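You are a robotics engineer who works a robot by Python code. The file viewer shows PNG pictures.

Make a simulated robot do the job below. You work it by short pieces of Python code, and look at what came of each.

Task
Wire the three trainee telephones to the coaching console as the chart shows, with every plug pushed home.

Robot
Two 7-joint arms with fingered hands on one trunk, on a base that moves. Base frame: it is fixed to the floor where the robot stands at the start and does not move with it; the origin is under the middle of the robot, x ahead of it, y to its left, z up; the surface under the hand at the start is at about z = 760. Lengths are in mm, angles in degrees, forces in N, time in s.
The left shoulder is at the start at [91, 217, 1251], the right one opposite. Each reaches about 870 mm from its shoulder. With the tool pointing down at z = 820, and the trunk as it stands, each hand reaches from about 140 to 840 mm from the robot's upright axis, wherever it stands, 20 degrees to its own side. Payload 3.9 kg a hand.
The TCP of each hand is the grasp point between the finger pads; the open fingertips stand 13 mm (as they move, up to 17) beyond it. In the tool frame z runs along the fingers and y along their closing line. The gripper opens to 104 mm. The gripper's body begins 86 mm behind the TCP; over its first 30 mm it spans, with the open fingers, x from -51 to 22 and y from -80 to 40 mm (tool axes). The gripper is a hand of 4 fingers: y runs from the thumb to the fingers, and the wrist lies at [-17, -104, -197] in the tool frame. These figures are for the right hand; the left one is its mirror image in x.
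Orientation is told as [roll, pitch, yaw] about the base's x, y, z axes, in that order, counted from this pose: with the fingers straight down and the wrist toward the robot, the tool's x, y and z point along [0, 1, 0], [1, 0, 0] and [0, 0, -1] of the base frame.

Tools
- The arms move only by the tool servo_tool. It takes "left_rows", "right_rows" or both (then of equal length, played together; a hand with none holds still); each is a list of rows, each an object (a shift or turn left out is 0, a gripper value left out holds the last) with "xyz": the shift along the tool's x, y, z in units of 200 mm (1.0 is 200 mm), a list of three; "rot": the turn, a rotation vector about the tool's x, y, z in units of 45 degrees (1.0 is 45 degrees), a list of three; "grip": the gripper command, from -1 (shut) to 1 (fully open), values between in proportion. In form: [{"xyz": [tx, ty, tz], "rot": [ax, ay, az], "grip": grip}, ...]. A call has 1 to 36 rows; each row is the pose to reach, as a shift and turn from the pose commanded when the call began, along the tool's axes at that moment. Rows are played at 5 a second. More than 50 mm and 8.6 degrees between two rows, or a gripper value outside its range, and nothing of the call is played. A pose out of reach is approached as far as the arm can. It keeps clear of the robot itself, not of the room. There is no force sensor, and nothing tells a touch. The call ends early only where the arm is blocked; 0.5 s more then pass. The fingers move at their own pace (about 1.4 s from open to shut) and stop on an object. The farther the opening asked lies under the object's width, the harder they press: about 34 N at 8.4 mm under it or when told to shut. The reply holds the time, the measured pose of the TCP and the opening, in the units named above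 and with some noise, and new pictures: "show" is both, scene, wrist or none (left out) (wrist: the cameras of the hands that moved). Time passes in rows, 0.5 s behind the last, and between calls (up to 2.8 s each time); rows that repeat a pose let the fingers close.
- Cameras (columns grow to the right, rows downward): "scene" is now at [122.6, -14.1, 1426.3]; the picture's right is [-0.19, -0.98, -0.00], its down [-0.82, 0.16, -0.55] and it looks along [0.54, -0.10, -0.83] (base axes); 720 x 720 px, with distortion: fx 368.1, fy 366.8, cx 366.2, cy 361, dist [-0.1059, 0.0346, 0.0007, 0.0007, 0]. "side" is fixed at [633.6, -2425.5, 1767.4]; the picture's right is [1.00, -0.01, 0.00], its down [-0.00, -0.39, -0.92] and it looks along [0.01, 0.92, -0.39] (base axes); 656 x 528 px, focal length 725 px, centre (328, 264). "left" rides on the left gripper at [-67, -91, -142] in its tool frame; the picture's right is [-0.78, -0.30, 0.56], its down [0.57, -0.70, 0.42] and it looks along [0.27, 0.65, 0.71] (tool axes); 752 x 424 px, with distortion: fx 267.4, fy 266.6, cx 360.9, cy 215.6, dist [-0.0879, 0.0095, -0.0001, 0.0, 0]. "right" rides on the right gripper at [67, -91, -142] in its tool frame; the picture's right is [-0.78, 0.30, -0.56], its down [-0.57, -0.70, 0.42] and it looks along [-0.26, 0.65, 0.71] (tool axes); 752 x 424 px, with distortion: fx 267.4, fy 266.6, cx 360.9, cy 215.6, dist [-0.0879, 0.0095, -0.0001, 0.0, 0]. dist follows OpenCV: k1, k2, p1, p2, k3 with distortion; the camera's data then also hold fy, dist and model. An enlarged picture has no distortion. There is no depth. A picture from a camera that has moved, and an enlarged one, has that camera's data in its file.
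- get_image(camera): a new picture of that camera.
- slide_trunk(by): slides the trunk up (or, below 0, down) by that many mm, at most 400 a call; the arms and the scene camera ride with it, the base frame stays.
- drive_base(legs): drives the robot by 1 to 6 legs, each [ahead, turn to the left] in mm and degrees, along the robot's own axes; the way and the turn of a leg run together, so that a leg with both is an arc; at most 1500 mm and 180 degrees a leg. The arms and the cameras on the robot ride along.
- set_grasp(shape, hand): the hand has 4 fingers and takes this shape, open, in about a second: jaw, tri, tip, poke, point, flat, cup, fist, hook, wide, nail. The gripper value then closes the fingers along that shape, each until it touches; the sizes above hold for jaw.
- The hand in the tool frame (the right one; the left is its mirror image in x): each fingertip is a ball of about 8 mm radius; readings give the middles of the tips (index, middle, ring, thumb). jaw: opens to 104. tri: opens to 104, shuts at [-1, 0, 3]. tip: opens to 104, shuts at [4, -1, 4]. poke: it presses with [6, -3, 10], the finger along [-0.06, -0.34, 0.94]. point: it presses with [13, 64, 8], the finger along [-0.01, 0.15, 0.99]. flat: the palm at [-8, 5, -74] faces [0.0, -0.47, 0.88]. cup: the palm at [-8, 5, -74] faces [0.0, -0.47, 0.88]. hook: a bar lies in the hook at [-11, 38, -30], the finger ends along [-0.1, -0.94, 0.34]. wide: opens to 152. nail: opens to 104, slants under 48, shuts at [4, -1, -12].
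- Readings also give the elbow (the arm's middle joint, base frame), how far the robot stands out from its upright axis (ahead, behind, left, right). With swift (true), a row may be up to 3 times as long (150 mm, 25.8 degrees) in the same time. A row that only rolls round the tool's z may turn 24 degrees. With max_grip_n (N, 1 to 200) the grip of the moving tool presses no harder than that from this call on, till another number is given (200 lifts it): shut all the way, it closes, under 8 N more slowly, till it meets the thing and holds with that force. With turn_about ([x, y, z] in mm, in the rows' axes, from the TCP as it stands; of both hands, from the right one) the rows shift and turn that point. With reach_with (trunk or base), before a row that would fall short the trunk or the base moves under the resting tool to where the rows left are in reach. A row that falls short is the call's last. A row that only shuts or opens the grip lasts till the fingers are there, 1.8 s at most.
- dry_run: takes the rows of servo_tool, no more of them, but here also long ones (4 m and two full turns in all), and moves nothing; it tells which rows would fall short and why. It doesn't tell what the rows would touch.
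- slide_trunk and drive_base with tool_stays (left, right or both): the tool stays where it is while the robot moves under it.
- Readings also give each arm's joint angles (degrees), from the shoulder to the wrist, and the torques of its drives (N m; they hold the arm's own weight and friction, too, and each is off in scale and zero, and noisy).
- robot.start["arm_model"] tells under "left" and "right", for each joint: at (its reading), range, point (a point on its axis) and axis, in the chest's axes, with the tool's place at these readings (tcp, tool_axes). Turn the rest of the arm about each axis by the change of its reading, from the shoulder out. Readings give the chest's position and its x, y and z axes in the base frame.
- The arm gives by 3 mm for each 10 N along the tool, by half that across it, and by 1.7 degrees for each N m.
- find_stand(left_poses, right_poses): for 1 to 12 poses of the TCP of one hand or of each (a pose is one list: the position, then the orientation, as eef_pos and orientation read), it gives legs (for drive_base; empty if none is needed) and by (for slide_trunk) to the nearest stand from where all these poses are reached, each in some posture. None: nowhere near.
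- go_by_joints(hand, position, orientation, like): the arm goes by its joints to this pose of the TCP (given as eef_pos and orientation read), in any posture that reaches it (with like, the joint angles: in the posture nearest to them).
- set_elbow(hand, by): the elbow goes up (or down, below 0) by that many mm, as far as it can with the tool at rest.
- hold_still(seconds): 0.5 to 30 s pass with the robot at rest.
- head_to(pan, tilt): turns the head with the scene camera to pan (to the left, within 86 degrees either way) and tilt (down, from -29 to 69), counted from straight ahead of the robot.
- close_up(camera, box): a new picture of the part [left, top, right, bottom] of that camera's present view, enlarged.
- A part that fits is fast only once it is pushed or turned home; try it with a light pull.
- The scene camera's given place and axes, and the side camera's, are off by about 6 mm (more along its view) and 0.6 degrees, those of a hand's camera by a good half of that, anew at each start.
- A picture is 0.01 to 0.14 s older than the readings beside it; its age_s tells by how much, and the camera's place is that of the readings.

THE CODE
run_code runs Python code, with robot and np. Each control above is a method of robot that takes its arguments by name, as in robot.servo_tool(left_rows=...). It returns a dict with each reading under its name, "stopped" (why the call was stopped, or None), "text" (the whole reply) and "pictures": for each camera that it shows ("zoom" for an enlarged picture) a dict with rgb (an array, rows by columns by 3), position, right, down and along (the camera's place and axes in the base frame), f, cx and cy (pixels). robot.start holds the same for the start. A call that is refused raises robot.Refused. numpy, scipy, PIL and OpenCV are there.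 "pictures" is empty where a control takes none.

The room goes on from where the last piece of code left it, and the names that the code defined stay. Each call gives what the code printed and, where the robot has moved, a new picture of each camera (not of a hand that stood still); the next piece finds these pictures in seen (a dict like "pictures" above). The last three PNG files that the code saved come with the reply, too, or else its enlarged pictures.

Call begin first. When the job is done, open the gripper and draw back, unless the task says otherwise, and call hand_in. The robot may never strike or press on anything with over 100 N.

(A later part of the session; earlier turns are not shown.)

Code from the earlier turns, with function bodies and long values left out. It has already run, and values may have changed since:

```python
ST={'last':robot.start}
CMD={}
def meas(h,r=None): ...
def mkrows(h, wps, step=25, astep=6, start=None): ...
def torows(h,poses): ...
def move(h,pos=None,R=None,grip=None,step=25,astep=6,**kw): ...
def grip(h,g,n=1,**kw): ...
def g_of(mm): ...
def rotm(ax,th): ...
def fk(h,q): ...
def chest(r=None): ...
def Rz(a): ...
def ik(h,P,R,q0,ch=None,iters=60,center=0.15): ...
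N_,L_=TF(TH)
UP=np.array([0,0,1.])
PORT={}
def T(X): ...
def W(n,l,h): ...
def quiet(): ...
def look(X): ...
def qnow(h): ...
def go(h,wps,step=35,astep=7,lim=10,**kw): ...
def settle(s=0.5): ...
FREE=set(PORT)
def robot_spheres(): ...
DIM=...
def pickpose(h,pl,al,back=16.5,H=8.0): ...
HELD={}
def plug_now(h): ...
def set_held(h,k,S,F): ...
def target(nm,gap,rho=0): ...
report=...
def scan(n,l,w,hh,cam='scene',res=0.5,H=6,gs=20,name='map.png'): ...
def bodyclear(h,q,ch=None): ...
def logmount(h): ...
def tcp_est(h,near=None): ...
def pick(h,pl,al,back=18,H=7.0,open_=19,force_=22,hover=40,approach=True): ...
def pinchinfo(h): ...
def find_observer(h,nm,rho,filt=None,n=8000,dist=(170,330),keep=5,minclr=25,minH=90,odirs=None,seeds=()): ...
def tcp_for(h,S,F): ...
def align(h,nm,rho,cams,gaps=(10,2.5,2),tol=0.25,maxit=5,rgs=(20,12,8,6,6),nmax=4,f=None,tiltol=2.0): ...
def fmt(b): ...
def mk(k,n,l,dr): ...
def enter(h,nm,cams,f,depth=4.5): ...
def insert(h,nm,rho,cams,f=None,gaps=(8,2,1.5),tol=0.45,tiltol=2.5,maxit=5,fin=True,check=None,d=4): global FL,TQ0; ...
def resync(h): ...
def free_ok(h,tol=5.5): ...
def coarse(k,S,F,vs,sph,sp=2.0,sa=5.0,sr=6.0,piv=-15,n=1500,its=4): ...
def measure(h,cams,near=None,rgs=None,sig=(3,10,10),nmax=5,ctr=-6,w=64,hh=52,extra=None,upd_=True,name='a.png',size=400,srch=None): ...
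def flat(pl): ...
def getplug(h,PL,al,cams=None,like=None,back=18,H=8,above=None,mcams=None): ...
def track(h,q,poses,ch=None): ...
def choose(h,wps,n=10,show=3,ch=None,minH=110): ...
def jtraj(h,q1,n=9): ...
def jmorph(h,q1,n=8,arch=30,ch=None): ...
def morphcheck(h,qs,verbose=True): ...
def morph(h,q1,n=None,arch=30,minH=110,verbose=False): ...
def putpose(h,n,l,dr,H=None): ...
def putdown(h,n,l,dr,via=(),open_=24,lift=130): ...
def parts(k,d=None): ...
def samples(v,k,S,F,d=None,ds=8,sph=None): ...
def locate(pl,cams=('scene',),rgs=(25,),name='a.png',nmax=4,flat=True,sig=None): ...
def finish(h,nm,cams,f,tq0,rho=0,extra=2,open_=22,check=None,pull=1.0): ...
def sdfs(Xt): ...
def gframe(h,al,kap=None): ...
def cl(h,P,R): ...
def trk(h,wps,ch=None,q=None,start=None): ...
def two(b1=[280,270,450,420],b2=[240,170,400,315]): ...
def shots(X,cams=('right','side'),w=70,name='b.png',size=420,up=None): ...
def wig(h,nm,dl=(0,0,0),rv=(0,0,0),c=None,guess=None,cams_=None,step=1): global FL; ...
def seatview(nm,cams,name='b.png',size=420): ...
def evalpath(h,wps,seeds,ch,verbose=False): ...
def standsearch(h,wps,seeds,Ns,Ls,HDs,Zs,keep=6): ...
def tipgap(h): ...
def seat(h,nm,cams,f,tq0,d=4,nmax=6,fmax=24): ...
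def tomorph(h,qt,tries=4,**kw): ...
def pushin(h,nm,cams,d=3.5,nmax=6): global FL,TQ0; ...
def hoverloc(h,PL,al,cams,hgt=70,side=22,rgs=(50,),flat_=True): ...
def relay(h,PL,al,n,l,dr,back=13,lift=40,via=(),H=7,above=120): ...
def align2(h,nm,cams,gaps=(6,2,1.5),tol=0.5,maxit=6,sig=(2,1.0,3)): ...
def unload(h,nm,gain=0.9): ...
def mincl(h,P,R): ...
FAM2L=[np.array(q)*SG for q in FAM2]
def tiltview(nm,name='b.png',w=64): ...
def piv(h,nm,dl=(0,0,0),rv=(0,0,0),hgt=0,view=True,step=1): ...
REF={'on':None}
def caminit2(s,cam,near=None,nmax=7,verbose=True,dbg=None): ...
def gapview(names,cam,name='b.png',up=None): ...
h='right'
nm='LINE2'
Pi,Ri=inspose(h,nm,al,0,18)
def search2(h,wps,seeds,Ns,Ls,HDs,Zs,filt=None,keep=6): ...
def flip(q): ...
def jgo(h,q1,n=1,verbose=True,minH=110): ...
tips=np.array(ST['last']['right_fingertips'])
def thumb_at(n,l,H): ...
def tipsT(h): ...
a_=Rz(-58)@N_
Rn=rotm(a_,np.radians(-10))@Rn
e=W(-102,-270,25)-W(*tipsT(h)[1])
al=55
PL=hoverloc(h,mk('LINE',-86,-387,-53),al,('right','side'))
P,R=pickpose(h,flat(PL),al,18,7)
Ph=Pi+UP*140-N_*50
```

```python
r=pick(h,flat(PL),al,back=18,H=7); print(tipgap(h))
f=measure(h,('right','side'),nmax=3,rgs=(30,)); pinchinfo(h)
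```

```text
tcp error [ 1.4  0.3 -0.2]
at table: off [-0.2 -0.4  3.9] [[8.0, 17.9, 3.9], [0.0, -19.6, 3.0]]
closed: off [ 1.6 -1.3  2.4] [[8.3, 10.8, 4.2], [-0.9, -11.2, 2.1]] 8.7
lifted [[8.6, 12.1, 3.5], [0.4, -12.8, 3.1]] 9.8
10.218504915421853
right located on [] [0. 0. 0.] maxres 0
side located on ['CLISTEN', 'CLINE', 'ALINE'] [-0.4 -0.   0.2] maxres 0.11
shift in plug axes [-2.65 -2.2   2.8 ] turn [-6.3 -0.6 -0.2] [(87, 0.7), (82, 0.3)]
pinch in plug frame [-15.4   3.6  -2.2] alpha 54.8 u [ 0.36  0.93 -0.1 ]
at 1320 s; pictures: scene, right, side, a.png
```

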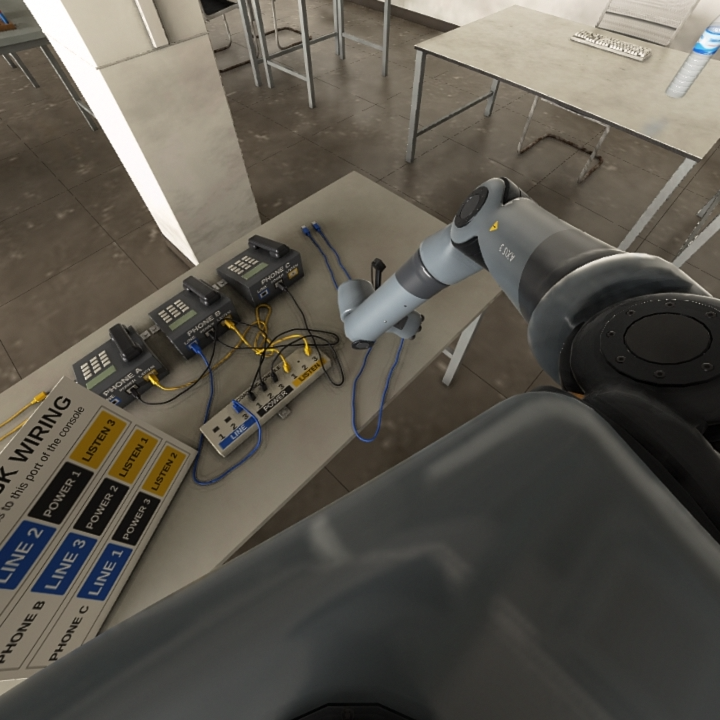

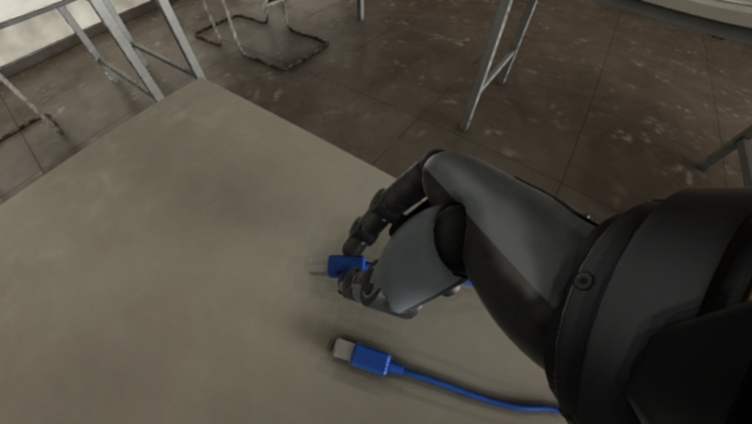

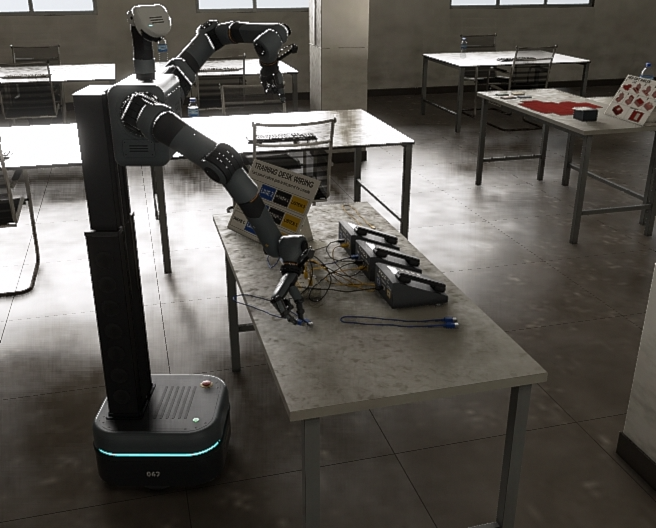

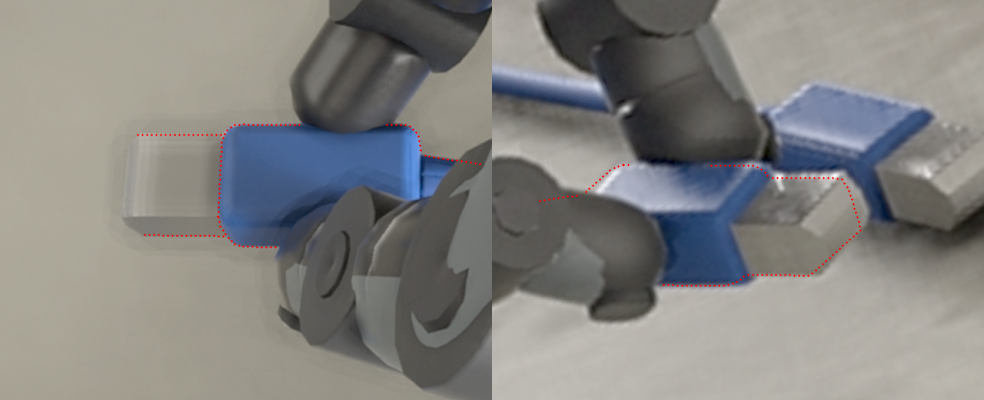

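```python
B_=np.array([N_,L_,UP]); tp=np.array(ST['last']['right_fingertips'])[[0,3]]; print([(B_@R@t).round(1) for t in tp])
S_,F_=plug_now(h); print([(F_.T@(meas(h)[0]+meas(h)[1]@t-S_)).round(1) for t in tp])
move(h,P+UP*3,R,step=5); settle(); grip(h,g_of(22),3); HELD[h]=None; print(tipsT(h))
move(h,P+UP*25,R,step=6); settle()
PL=locate(flat(PL),('right','side'),rgs=(30,))
```

```text
[array([ -8.3, -12.8,  -0.3]), array([12.9,  2.6, -0.1])]
[array([-15.7,   1.8,  13.5]), array([-16.3,   4.8, -12.6])]
[array([-115.4, -382.3,   11.2]), array([ -79.6, -360.9,   14.2])]
plug at [ -88.  -386.2    5.9] dir -58.0 pitch -0.7 roll 1.1 [(87, 0.6), (110, 0.6)]
at 1326 s; pictures: scene, right, side, a.png
```

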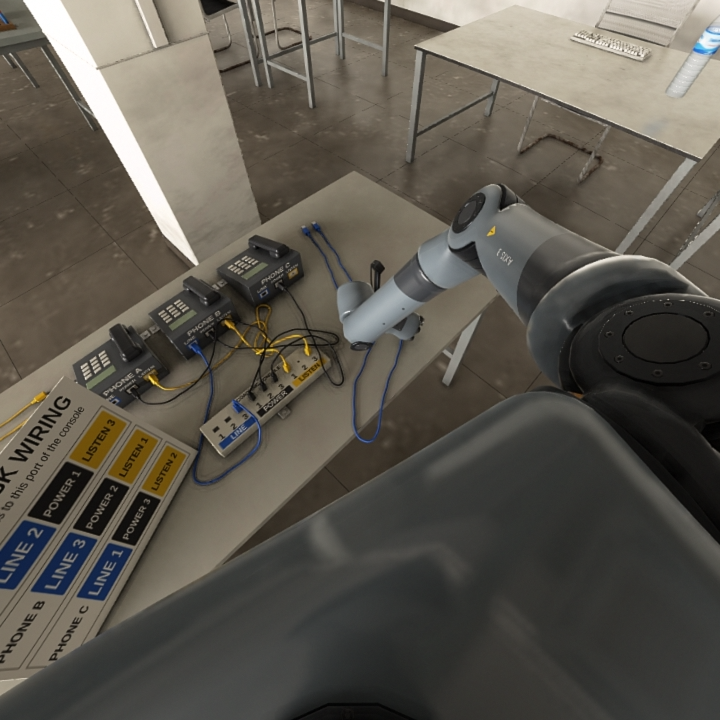

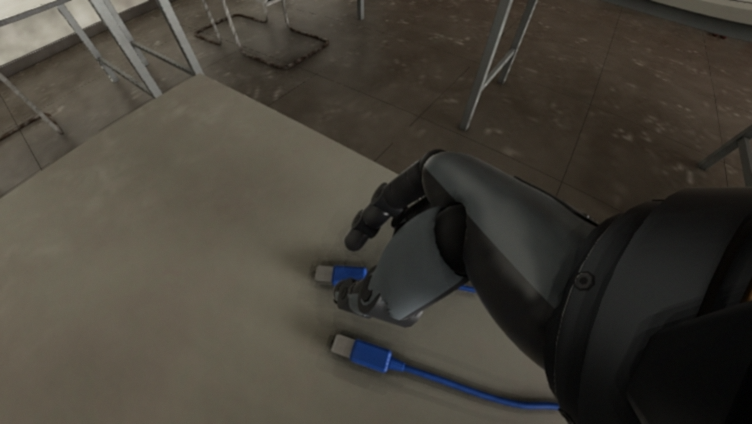

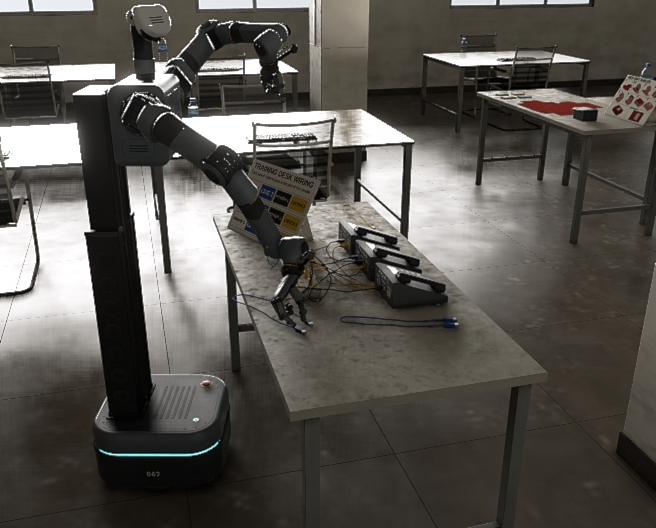

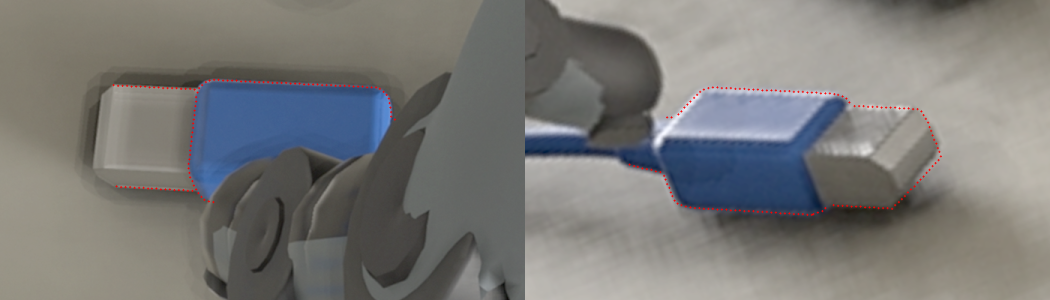

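```python
def pick2(h,pl,al,back=19,H=7.0,open_=18,force_=22,hover=40,approach=True,tilt=-2.5):
    P,R=pickpose(h,pl,al,back,H); wd=DIM[pl['k']][2]; a=pl['F'][:,0]; c,_=gframe(h,al); X=P+R@c
    R=rotm(a,np.radians(tilt*(1 if h=='right' else -1)))@R; P=X-R@c
    grip(h,g_of(open_+wd-12),2)
    if approach and go(h,[(P+UP*hover,R)],lim=5) is None: return None
    move(h,P+UP*14,R,step=10); settle(); e=tcp_est(h,P)-CMD[h][0]; print('tcp error',e.round(1))
    CMD[h]=(CMD[h][0]+e,CMD[h][1])
    move(h,P+UP*1.5,R,step=3); settle(); print('at table',tipsT(h))
    grip(h,-1,3,max_grip_n=2); print('soft',tipsT(h))
    move(h,P-UP*1.0,R,step=1); settle(); print('down',tipsT(h))
    grip(h,-1,3,max_grip_n=force_); print('closed',tipsT(h),tipgap(h))
    set_held(h,pl['k'],pl['S'],pl['F'])
    move(h,P+UP*6,R,step=2); move(h,P+UP*30,R,step=6); settle(); print('lifted',tipgap(h)); logmount(h)
    return True
r=pick2(h,flat(PL),al,back=19.5,approach=False)
f=measure(h,('right','side'),nmax=3,rgs=(30,)); pinchinfo(h)
tp=np.array(ST['last']['right_fingertips'])[[0,3]]; S_,F_=plug_now(h); print([(F_.T@(meas(h)[0]+meas(h)[1]@t-S_)).round(1) for t in tp])
```

```text
tcp error [ 1.2 -0.1 -0.6]
at table [array([-117.3, -379.7,    8.3]), array([ -84.4, -361. ,    9.3])]
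soft [array([-110.9, -375.7,   10. ]), array([ -88.4, -360.6,    9. ])]
down [array([-111. , -375.5,    9.9]), array([ -87.2, -362.4,    9.1])]
closed [array([-107.3, -376.2,    9.8]), array([ -88.4, -361.9,    9. ])] 7.712865706194179
lifted 10.261378486286667
right located on [] [0. 0. 0.] maxres 0
side located on ['CLISTEN', 'CLINE', 'ALINE'] [-0.4 -0.   0.2] maxres 0.11
shift in plug axes [ 0.63 -2.87  2.17] turn [-4.9  2.5 -0.8] [(105, 0.6), (93, 0.4)]
pinch in plug frame [-20.1   3.   -2.8] alpha 54.2 u [ 0.37  0.93 -0.01]
[array([-21.3,   1.2,  11.3]), array([-20.1,   3. , -14.8])]
at 1338 s; pictures: scene, right, side, a.png
```

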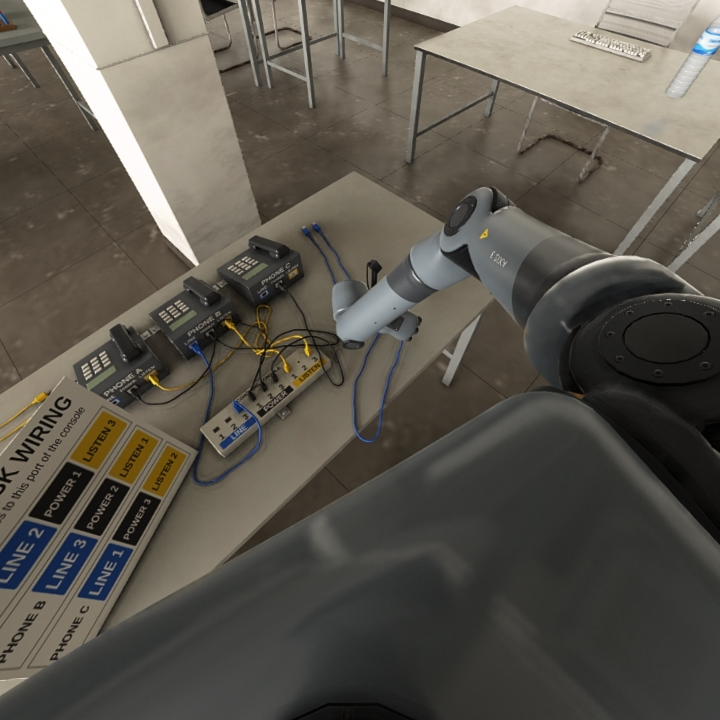

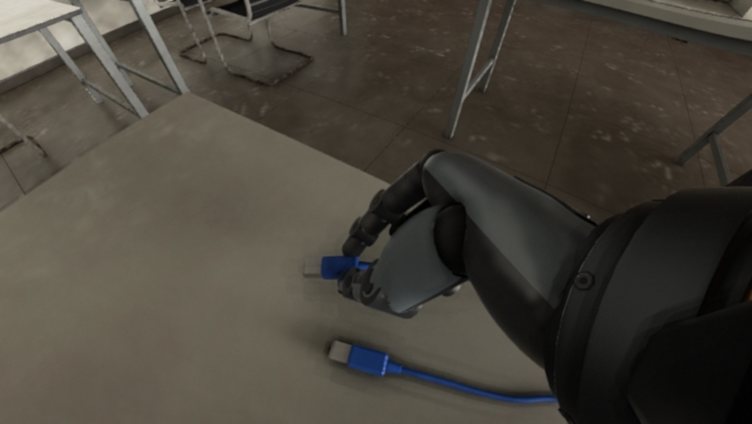

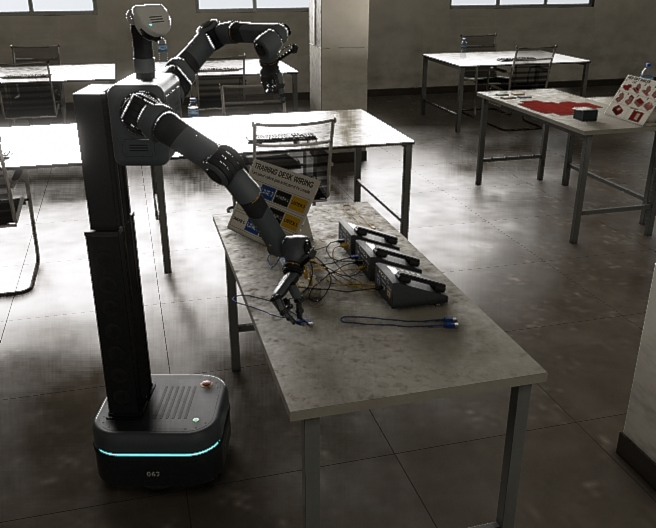

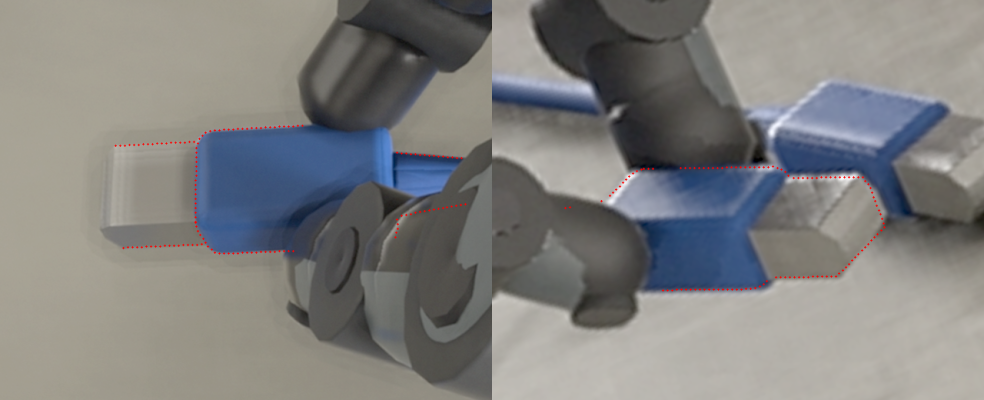

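```python
p,R=CMD[h]; r=go(h,[(p+UP*70+L_*10,R),(p+UP*150+L_*80,R)],step=20); settle(); print(qnow(h),tipgap(h))
Pi,Ri=tcp_for(h,*target(nm,2,0)); Ph=Pi+UP*120-N_*50
qh,err,m,_=ik(h,Ph,Ri,np.array([46,45,-93,105,100,24,-95.]),center=0); print(qh.round(),err,m,cl(h,Pi,Ri),cl(h,Pi-UP*15,Ri))
qs=jmorph(h,qh,12,20); c,C=chest(); wps=[]
for q in qs:
    p_,Q,_,_=fk(h,q); P_,R_=C@p_+c,C@Q; wps.append((P_,R_)); print(q.round(),T(P_).round(),'plug dir',(B_@R_@HELD[h]['F'][:,0]).round(2),'up',(B_@R_@HELD[h]['F'][:,1]).round(2),cl(h,P_,R_),round(bodyclear(h,q)))
d=robot.dry_run(**{h+'_rows':torows(h,mkrows(h,wps,35,7)[:36])}); print(len(mkrows(h,wps,35,7)),d['text'][:500]); quiet()
```

```text
[  79.    51.8 -114.1  102.7   76.7  -89.3 -127.3] 8.49857138691969
[  55.   46.  -95.  120.  144.   40. -131.] 6.948021616342005e-13 19.696789583194374 {'table': 57, 'console': 30, 'plugs': 10} {'table': 42, 'console': 15, 'plugs': 6}
[  82.   58. -113.  109.   82.  -79. -128.] [ -99. -252.  194.] plug dir [ 0.52 -0.84 -0.15] up [-0.02 -0.19  0.98] {} 245
[  84.   63. -111.  113.   88.  -68. -128.] [ -95. -220.  199.] plug dir [ 0.47 -0.84 -0.29] up [-0.14 -0.39  0.91] {} 251
[  84.   68. -109.  116.   94.  -57. -128.] [ -90. -188.  203.] plug dir [ 0.41 -0.81 -0.42] up [-0.27 -0.55  0.79] {} 249
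[  82.   72. -107.  119.   99.  -47. -129.] [ -86. -156.  207.] plug dir [ 0.36 -0.76 -0.55] up [-0.4  -0.65  0.64] {} 245
[  79.   74. -105.  121.  105.  -36. -129.] [ -82. -124.  209.] plug dir [ 0.31 -0.68 -0.66] up [-0.53 -0.7   0.48] {} 239
[  75.   74. -104.  122.  111.  -25. -129.] [-78. -92. 210.] plug dir [ 0.26 -0.6  -0.76] up [-0.64 -0.7   0.33] {} 228
[  71.   73. -102.  123.  116.  -14. -130.] [-74. -60. 210.] plug dir [ 0.22 -0.5  -0.84] up [-0.74 -0.65  0.19] {} 214
[  67.   71. -101.  124.  122.   -3. -130.] [-70. -28. 209.] plug dir [ 0.17 -0.39 -0.9 ] up [-0.83 -0.56  0.08] {} 197
[  64.   66. -100.  124.  127.    8. -130.] [-66.   4. 206.] plug dir [ 0.13 -0.28 -0.95] up [-0.9  -0.44  0.01] {} 179
[  60.   61.  -98.  123.  133.   18. -131.] [-62.  35. 202.] plug dir [ 0.08 -0.18 -0.98] up [-0.95 -0.3  -0.03] {} 163
[  57.   54.  -96.  122.  139.   29. -131.] [-58.  67. 198.] plug dir [ 0.04 -0.08 -1.  ] up [-0.99 -0.15 -0.03] {} 148
[  55.   46.  -95.  120.  144.   40. -131.] [-53.  99. 193.] plug dir [ 0. -0. -1.] up [-1. -0.  0.] {} 134
28 every row is in reach
right fingertips at the last pose, as now bent (base frame): [[483.0, -51.0, 951.0], [447.0, -79.0, 997.0], [452.0, -87.0, 1015.0], [487.0, -75.0, 950.0]]
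at 1341 s; pictures: scene, right, side, n.png
```

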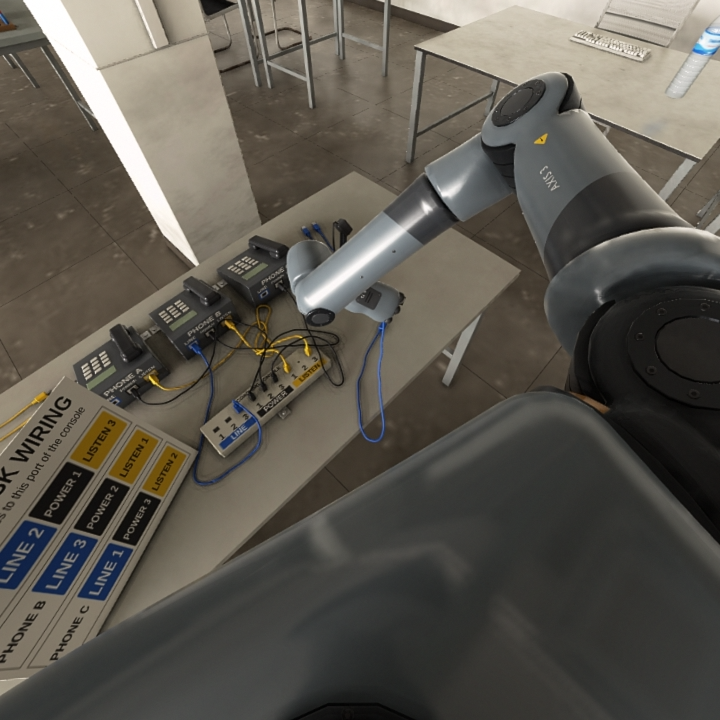

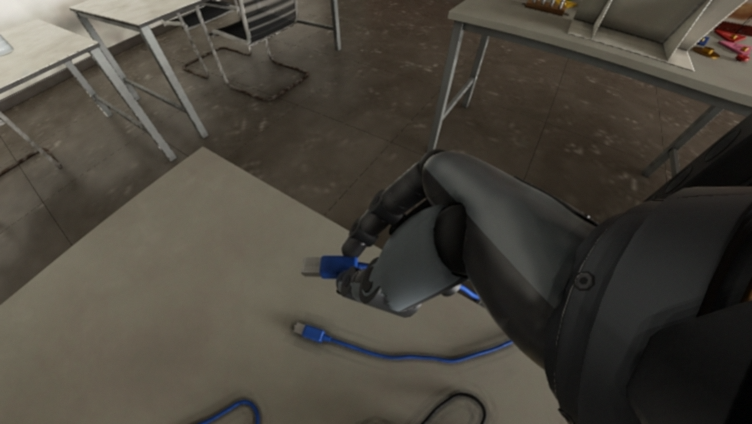

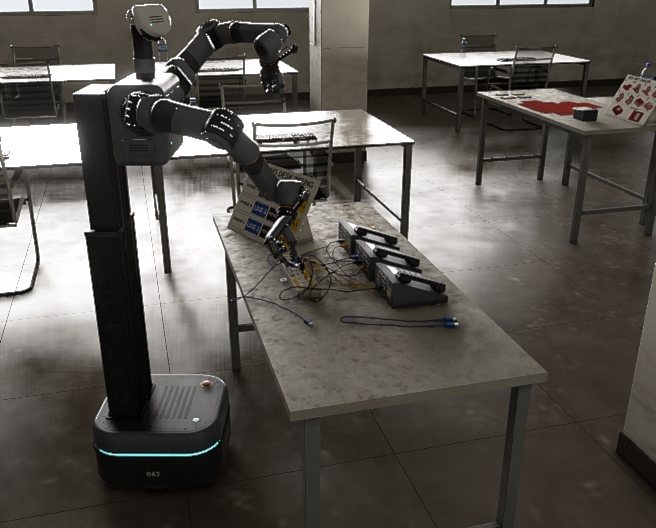

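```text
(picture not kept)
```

```python
r=go(h,wps[:7],step=25,astep=5); settle(); print(qnow(h),tipgap(h))
shots(meas(h)[0]-UP*50,('side','scene'),w=450,size=600)
```

```text
[  59.1   74.7  -89.8  123.9  105.5  -19.2 -122.8] 8.49857138691969
at 1347 s; pictures: scene, right, side, b.png
```

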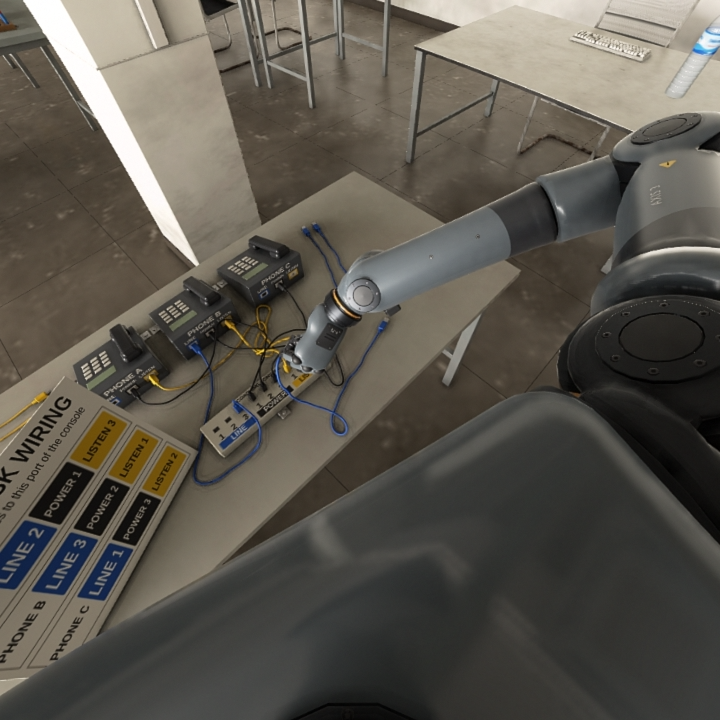

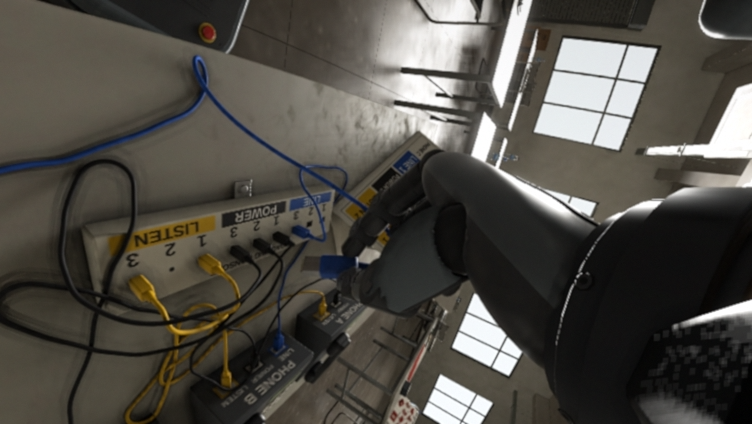

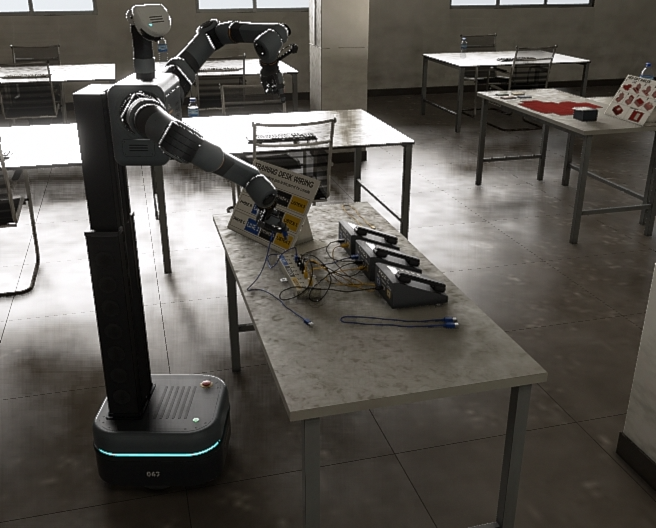

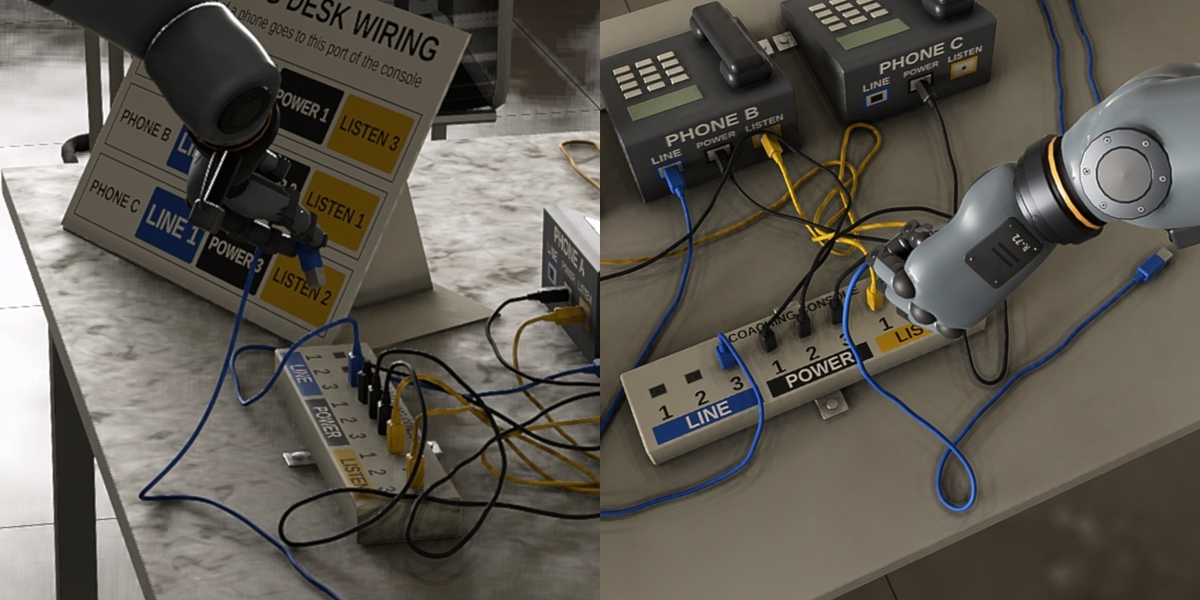

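```python
r=go(h,wps[7:],step=20,astep=4); settle(); print(qnow(h),tipgap(h))
look(PORT[nm]); shots(W(-60,30,110),('side','scene'),w=450,size=600)
```

```text
[  65.2   43.3 -104.8  120.3  143.1   47.2 -121.7] 9.903860716117201
at 1352 s; pictures: scene, right, side, b.png
```

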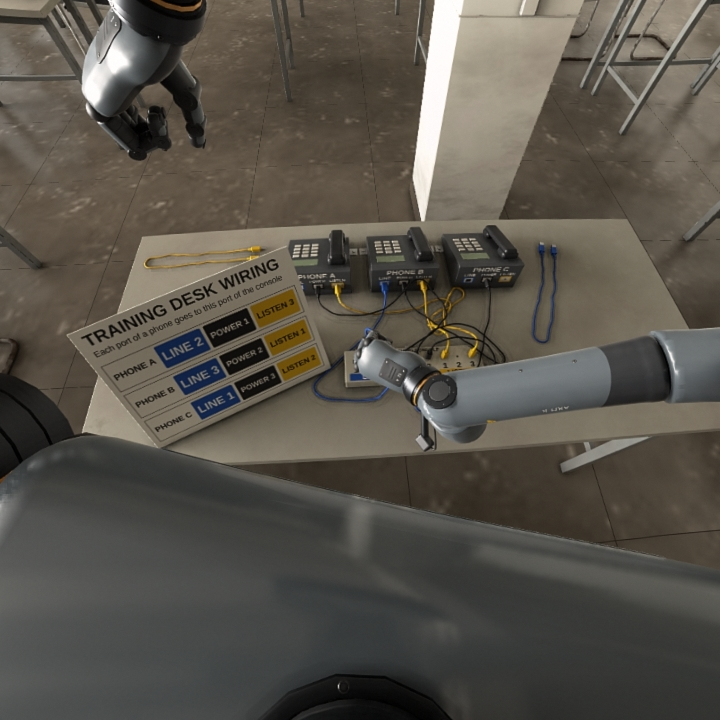

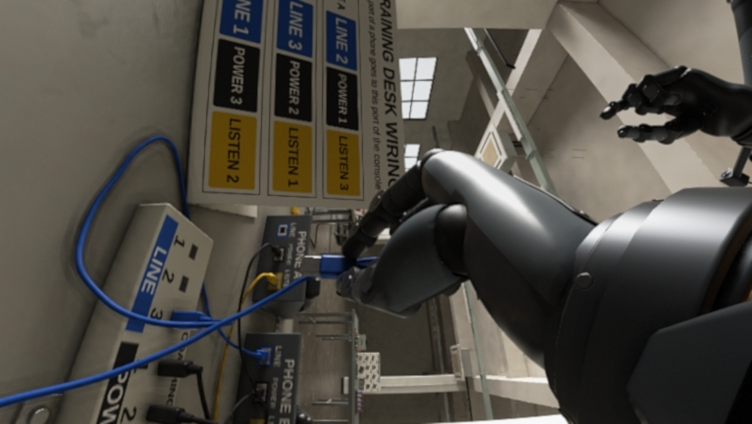

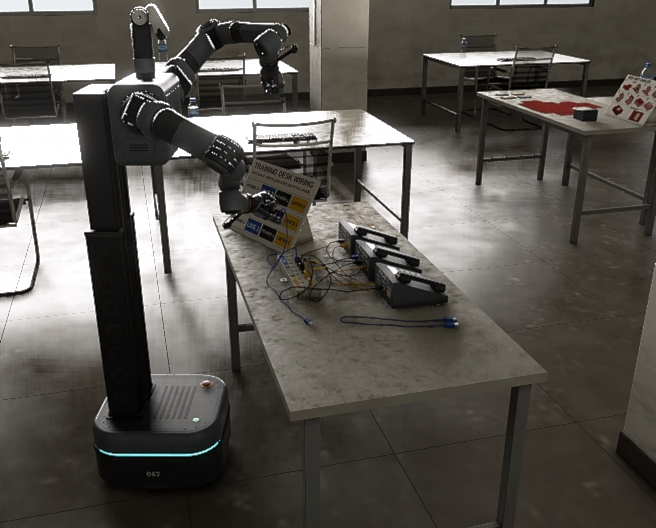

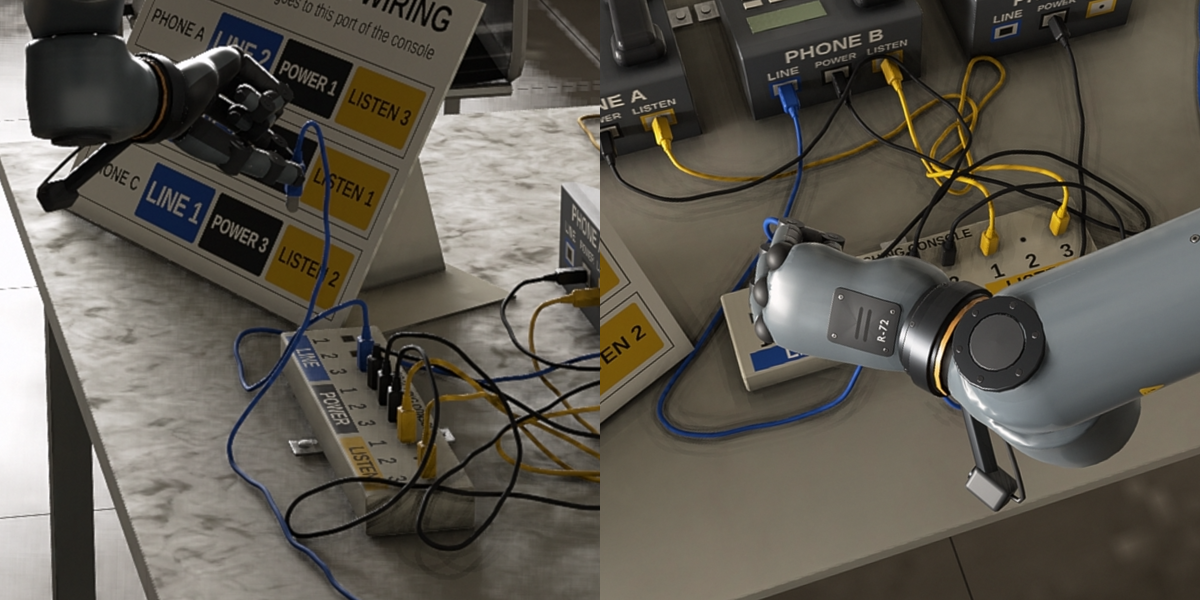

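```python
FREE.add(nm); REF['on']=None
P1,R1=tcp_for(h,*target(nm,70,0)); P2,R2=tcp_for(h,*target(nm,30,0))
trk(h,[(P1,R1),(P2,R2),(Pi,Ri)])
r=go(h,[(P1,R1),(P2,R2)],step=12); settle(); print(qnow(h),tipgap(h))
shots(PORT[nm]+UP*30,('right','side','scene'),w=150,size=500)
```

```text
[ -3.  99. 141.] q [  61.   35. -103.  103.  136.   40. -114.] m 23 clr 179 body 140 other 304
[ -3.  99. 101.] q [  56.   31. -104.   95.  128.   40. -110.] m 32 clr 140 body 169 other 305
[-3. 99. 73.] q [  52.   28. -104.   89.  123.   39. -106.] m 41 clr 112 body 165 other 305
[  55.8   31.5 -103.7   95.8  128.7   39.5 -110.4] 9.328639916110774
at 1355 s; pictures: scene, right, side, b.png
```

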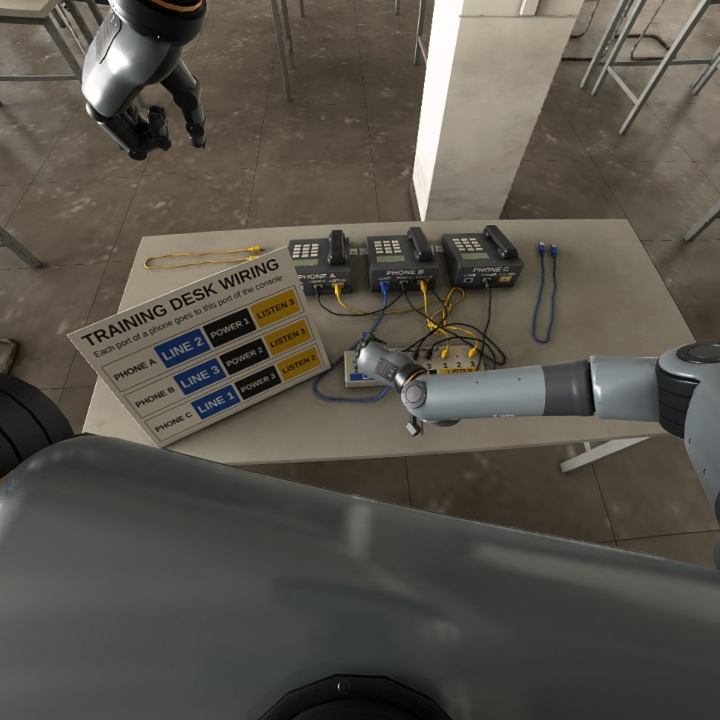

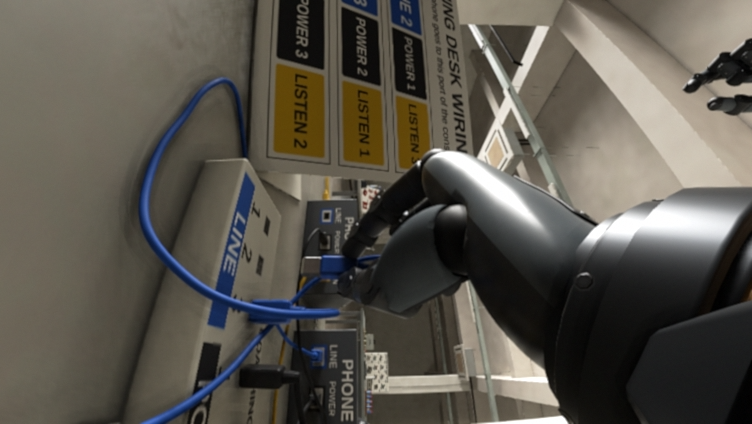

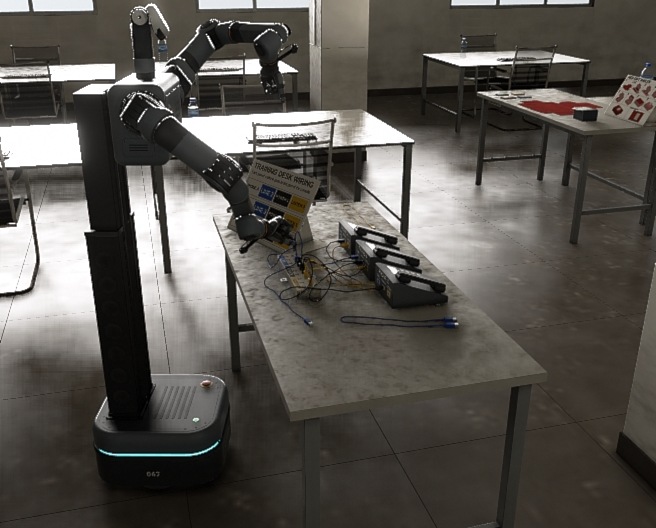

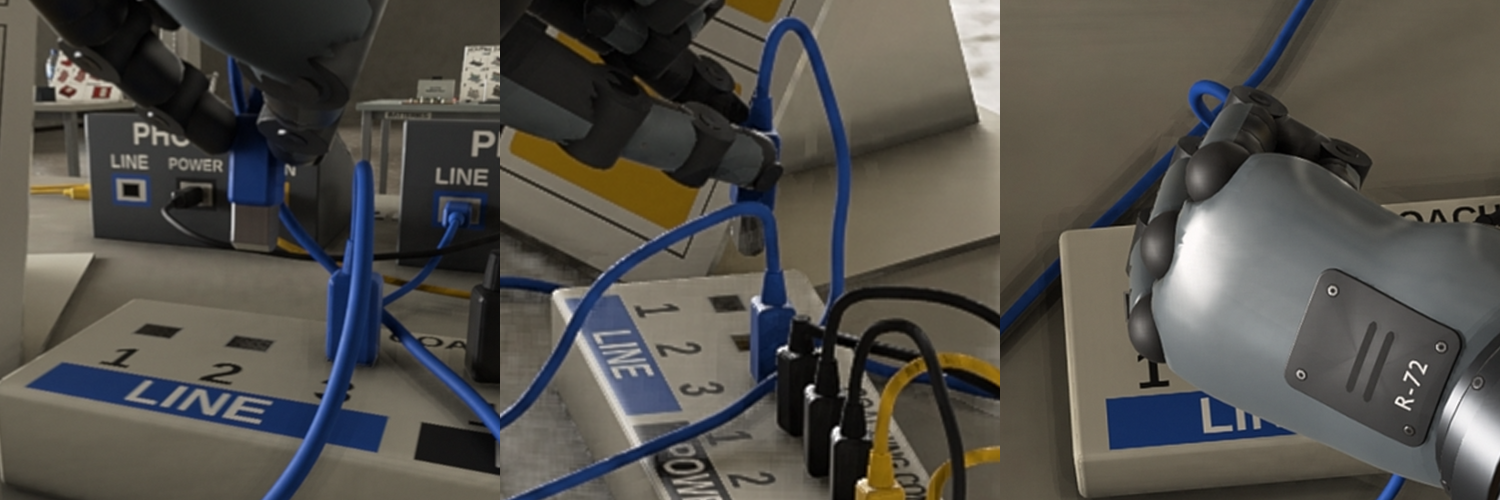

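```python
cams=('right','side')
f=measure(h,cams,near=PORT[nm],ctr=0,nmax=4,rgs=(30,),name='a.png'); report(f,nm); pinchinfo(h)
obs=find_observer(h,nm,0,n=5000,seeds=FAM2L)
```

```text
right located on ['LINE2', 'LINE1', 'ALINE'] [ 0.6 -1.7 -0.1] maxres 0.04
side located on ['LINE1', 'ALINE', 'CLINE', 'CLISTEN'] [-0.5  0.   0.2] maxres 0.1
shift in plug axes [-0.99  0.27 -2.09] turn [2.8 0.1 6.2] [(78, 0.4), (100, 0.4)]
LINE2 tip depth -31.06  lateral 1.70 -2.07  tilt 6.2 0.1 roll 2.8  shoulder gap 44.09
pinch in plug frame [-18.7   4.7  -0.9] alpha 60.5 u [0.34 0.94 0.03]
obs 0.72 [ 66. 116. 192.] [50. -2. 30.] cam [ 64. -65. 230.] [  77.   -6. -107.   13. -114.  102. -114.]
obs 0.65 [ 18. 177. 133.] [ 32. -39. -90.] cam [-118.  302.  141.] [-10.  34. -27.  84. -33.  36.  26.]
obs 0.61 [ 34. 216. 187.] [ 56. -26. -75.] cam [-143.  265.  167.] [-27.  11. -15. 103. -46.  11.   0.]
at 1355 s; pictures: a.png
```

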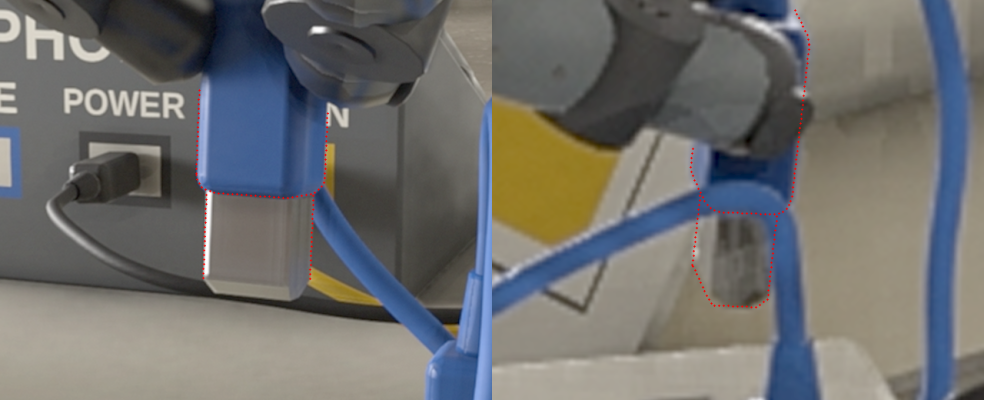

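```python
FL=align(h,nm,0,cams,gaps=(22,10),tol=0.6,maxit=3,tiltol=2.0); print(cl(h,*meas(h))); pinchinfo(h)
```

```text
[3, 4] [0.78 0.13 0.4 ] turn [-0.7 -0.7 -0.4] [(75, 0.4), (89, 0.3)] | LINE2 tip depth -21.22  lateral 0.04 0.55  tilt -0.4 0.7 roll -0.7  shoulder gap 34.32
[3, 3] [-0.47 -0.8   1.59] turn [-0.8 -0.6  3.6] [(79, 0.5), (71, 0.1)] | LINE2 tip depth -10.52  lateral 0.04 1.71  tilt 3.2 1.2 roll -1.5  shoulder gap 23.59
[3, 3] [-0.03 -0.73 -0.59] turn [ 0.8 -0.5  0.1] [(76, 0.4), (62, 0.1)] | LINE2 tip depth -10.03  lateral -0.71 -0.48  tilt 0.1 0.5 roll 0.8  shoulder gap 23.13
{'table': 37, 'console': 36, 'plugs': 15}
pinch in plug frame [-18.7   7.2  -1.7] alpha 63.7 u [0.32 0.95 0.01]
at 1359 s; pictures: scene, right, side, a.png
```

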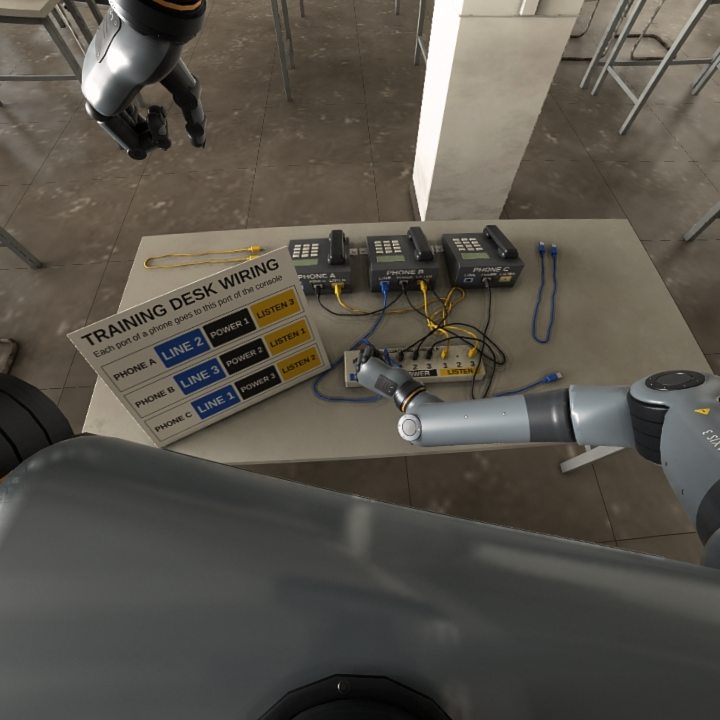

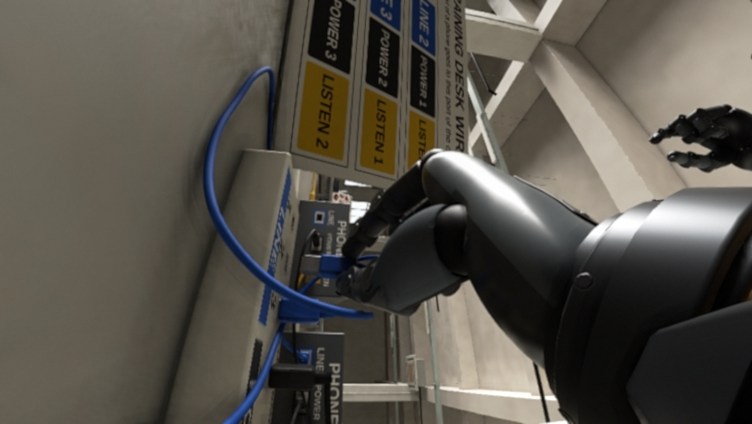

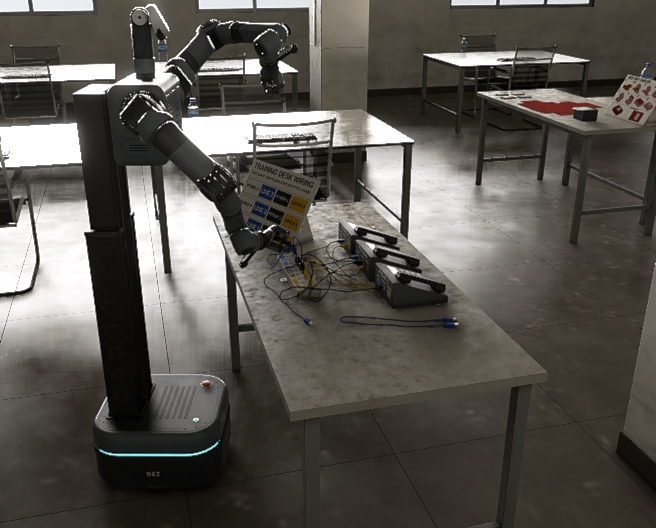

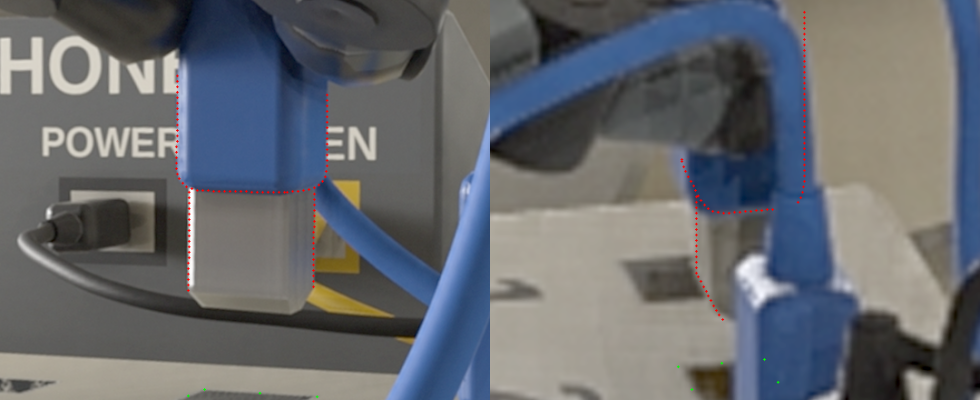

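```python
if '_rs0' not in globals(): _rs0=robot_spheres
EXTRA=[]
def robot_spheres():
    s=_rs0(); return np.concatenate([s,np.array(EXTRA)]) if len(EXTRA) else s
def addcord(pts,r=4.5):
    pts=np.array(pts,float)
    for a,b in zip(pts[:-1],pts[1:]):
        for t in np.linspace(0,1,int(np.linalg.norm(b-a)/3)+2): EXTRA.append([*W(*(a+(b-a)*t)),r])
addcord([(0,70,66),(0,70,82),(-3,70,88),(-9,70,90),(-20,70,86),(-35,70,78),(-50,70,66)])
move(h,CMD[h][0]+UP*14,CMD[h][1],step=4); settle()
f=measure(h,cams,near=PORT[nm],ctr=0,nmax=4,rgs=(30,),name='a.png'); report(f,nm); pinchinfo(h)
FL=align(h,nm,0,cams,gaps=(20,),tol=0.6,maxit=2,tiltol=1.5); print(cl(h,*meas(h))); pinchinfo(h)
```

```text
right located on ['LINE2', 'LINE1', 'ALINE'] [0.2 0.3 0.3] maxres 0.05
side located on ['LINE1', 'ALINE', 'CLINE', 'CLISTEN'] [-0.5  0.   0.2] maxres 0.11
shift in plug axes [-0.01  0.63 -0.87] turn [-0.8  0.  -4. ] [(79, 0.3), (54, 0.5)]
LINE2 tip depth -24.06  lateral -0.98 -1.35  tilt -3.9 0.4 roll -0.0  shoulder gap 37.13
pinch in plug frame [-19.1   5.3  -0.8] alpha 59.7 u [ 0.33  0.94 -0.  ]
[3, 4] [-1.13  0.68  0.18] turn [-1.  -0.3 -0.6] [(79, 0.4), (48, 0.3)] | LINE2 tip depth -21.14  lateral 0.54 0.24  tilt -0.6 0.3 roll -1.0  shoulder gap 34.23
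{'console': 49, 'plugs': 21}
pinch in plug frame [-18.    4.4  -0.8] alpha 59.1 u [ 0.33  0.94 -0.02]
at 1362 s; pictures: scene, right, side, a.png
```

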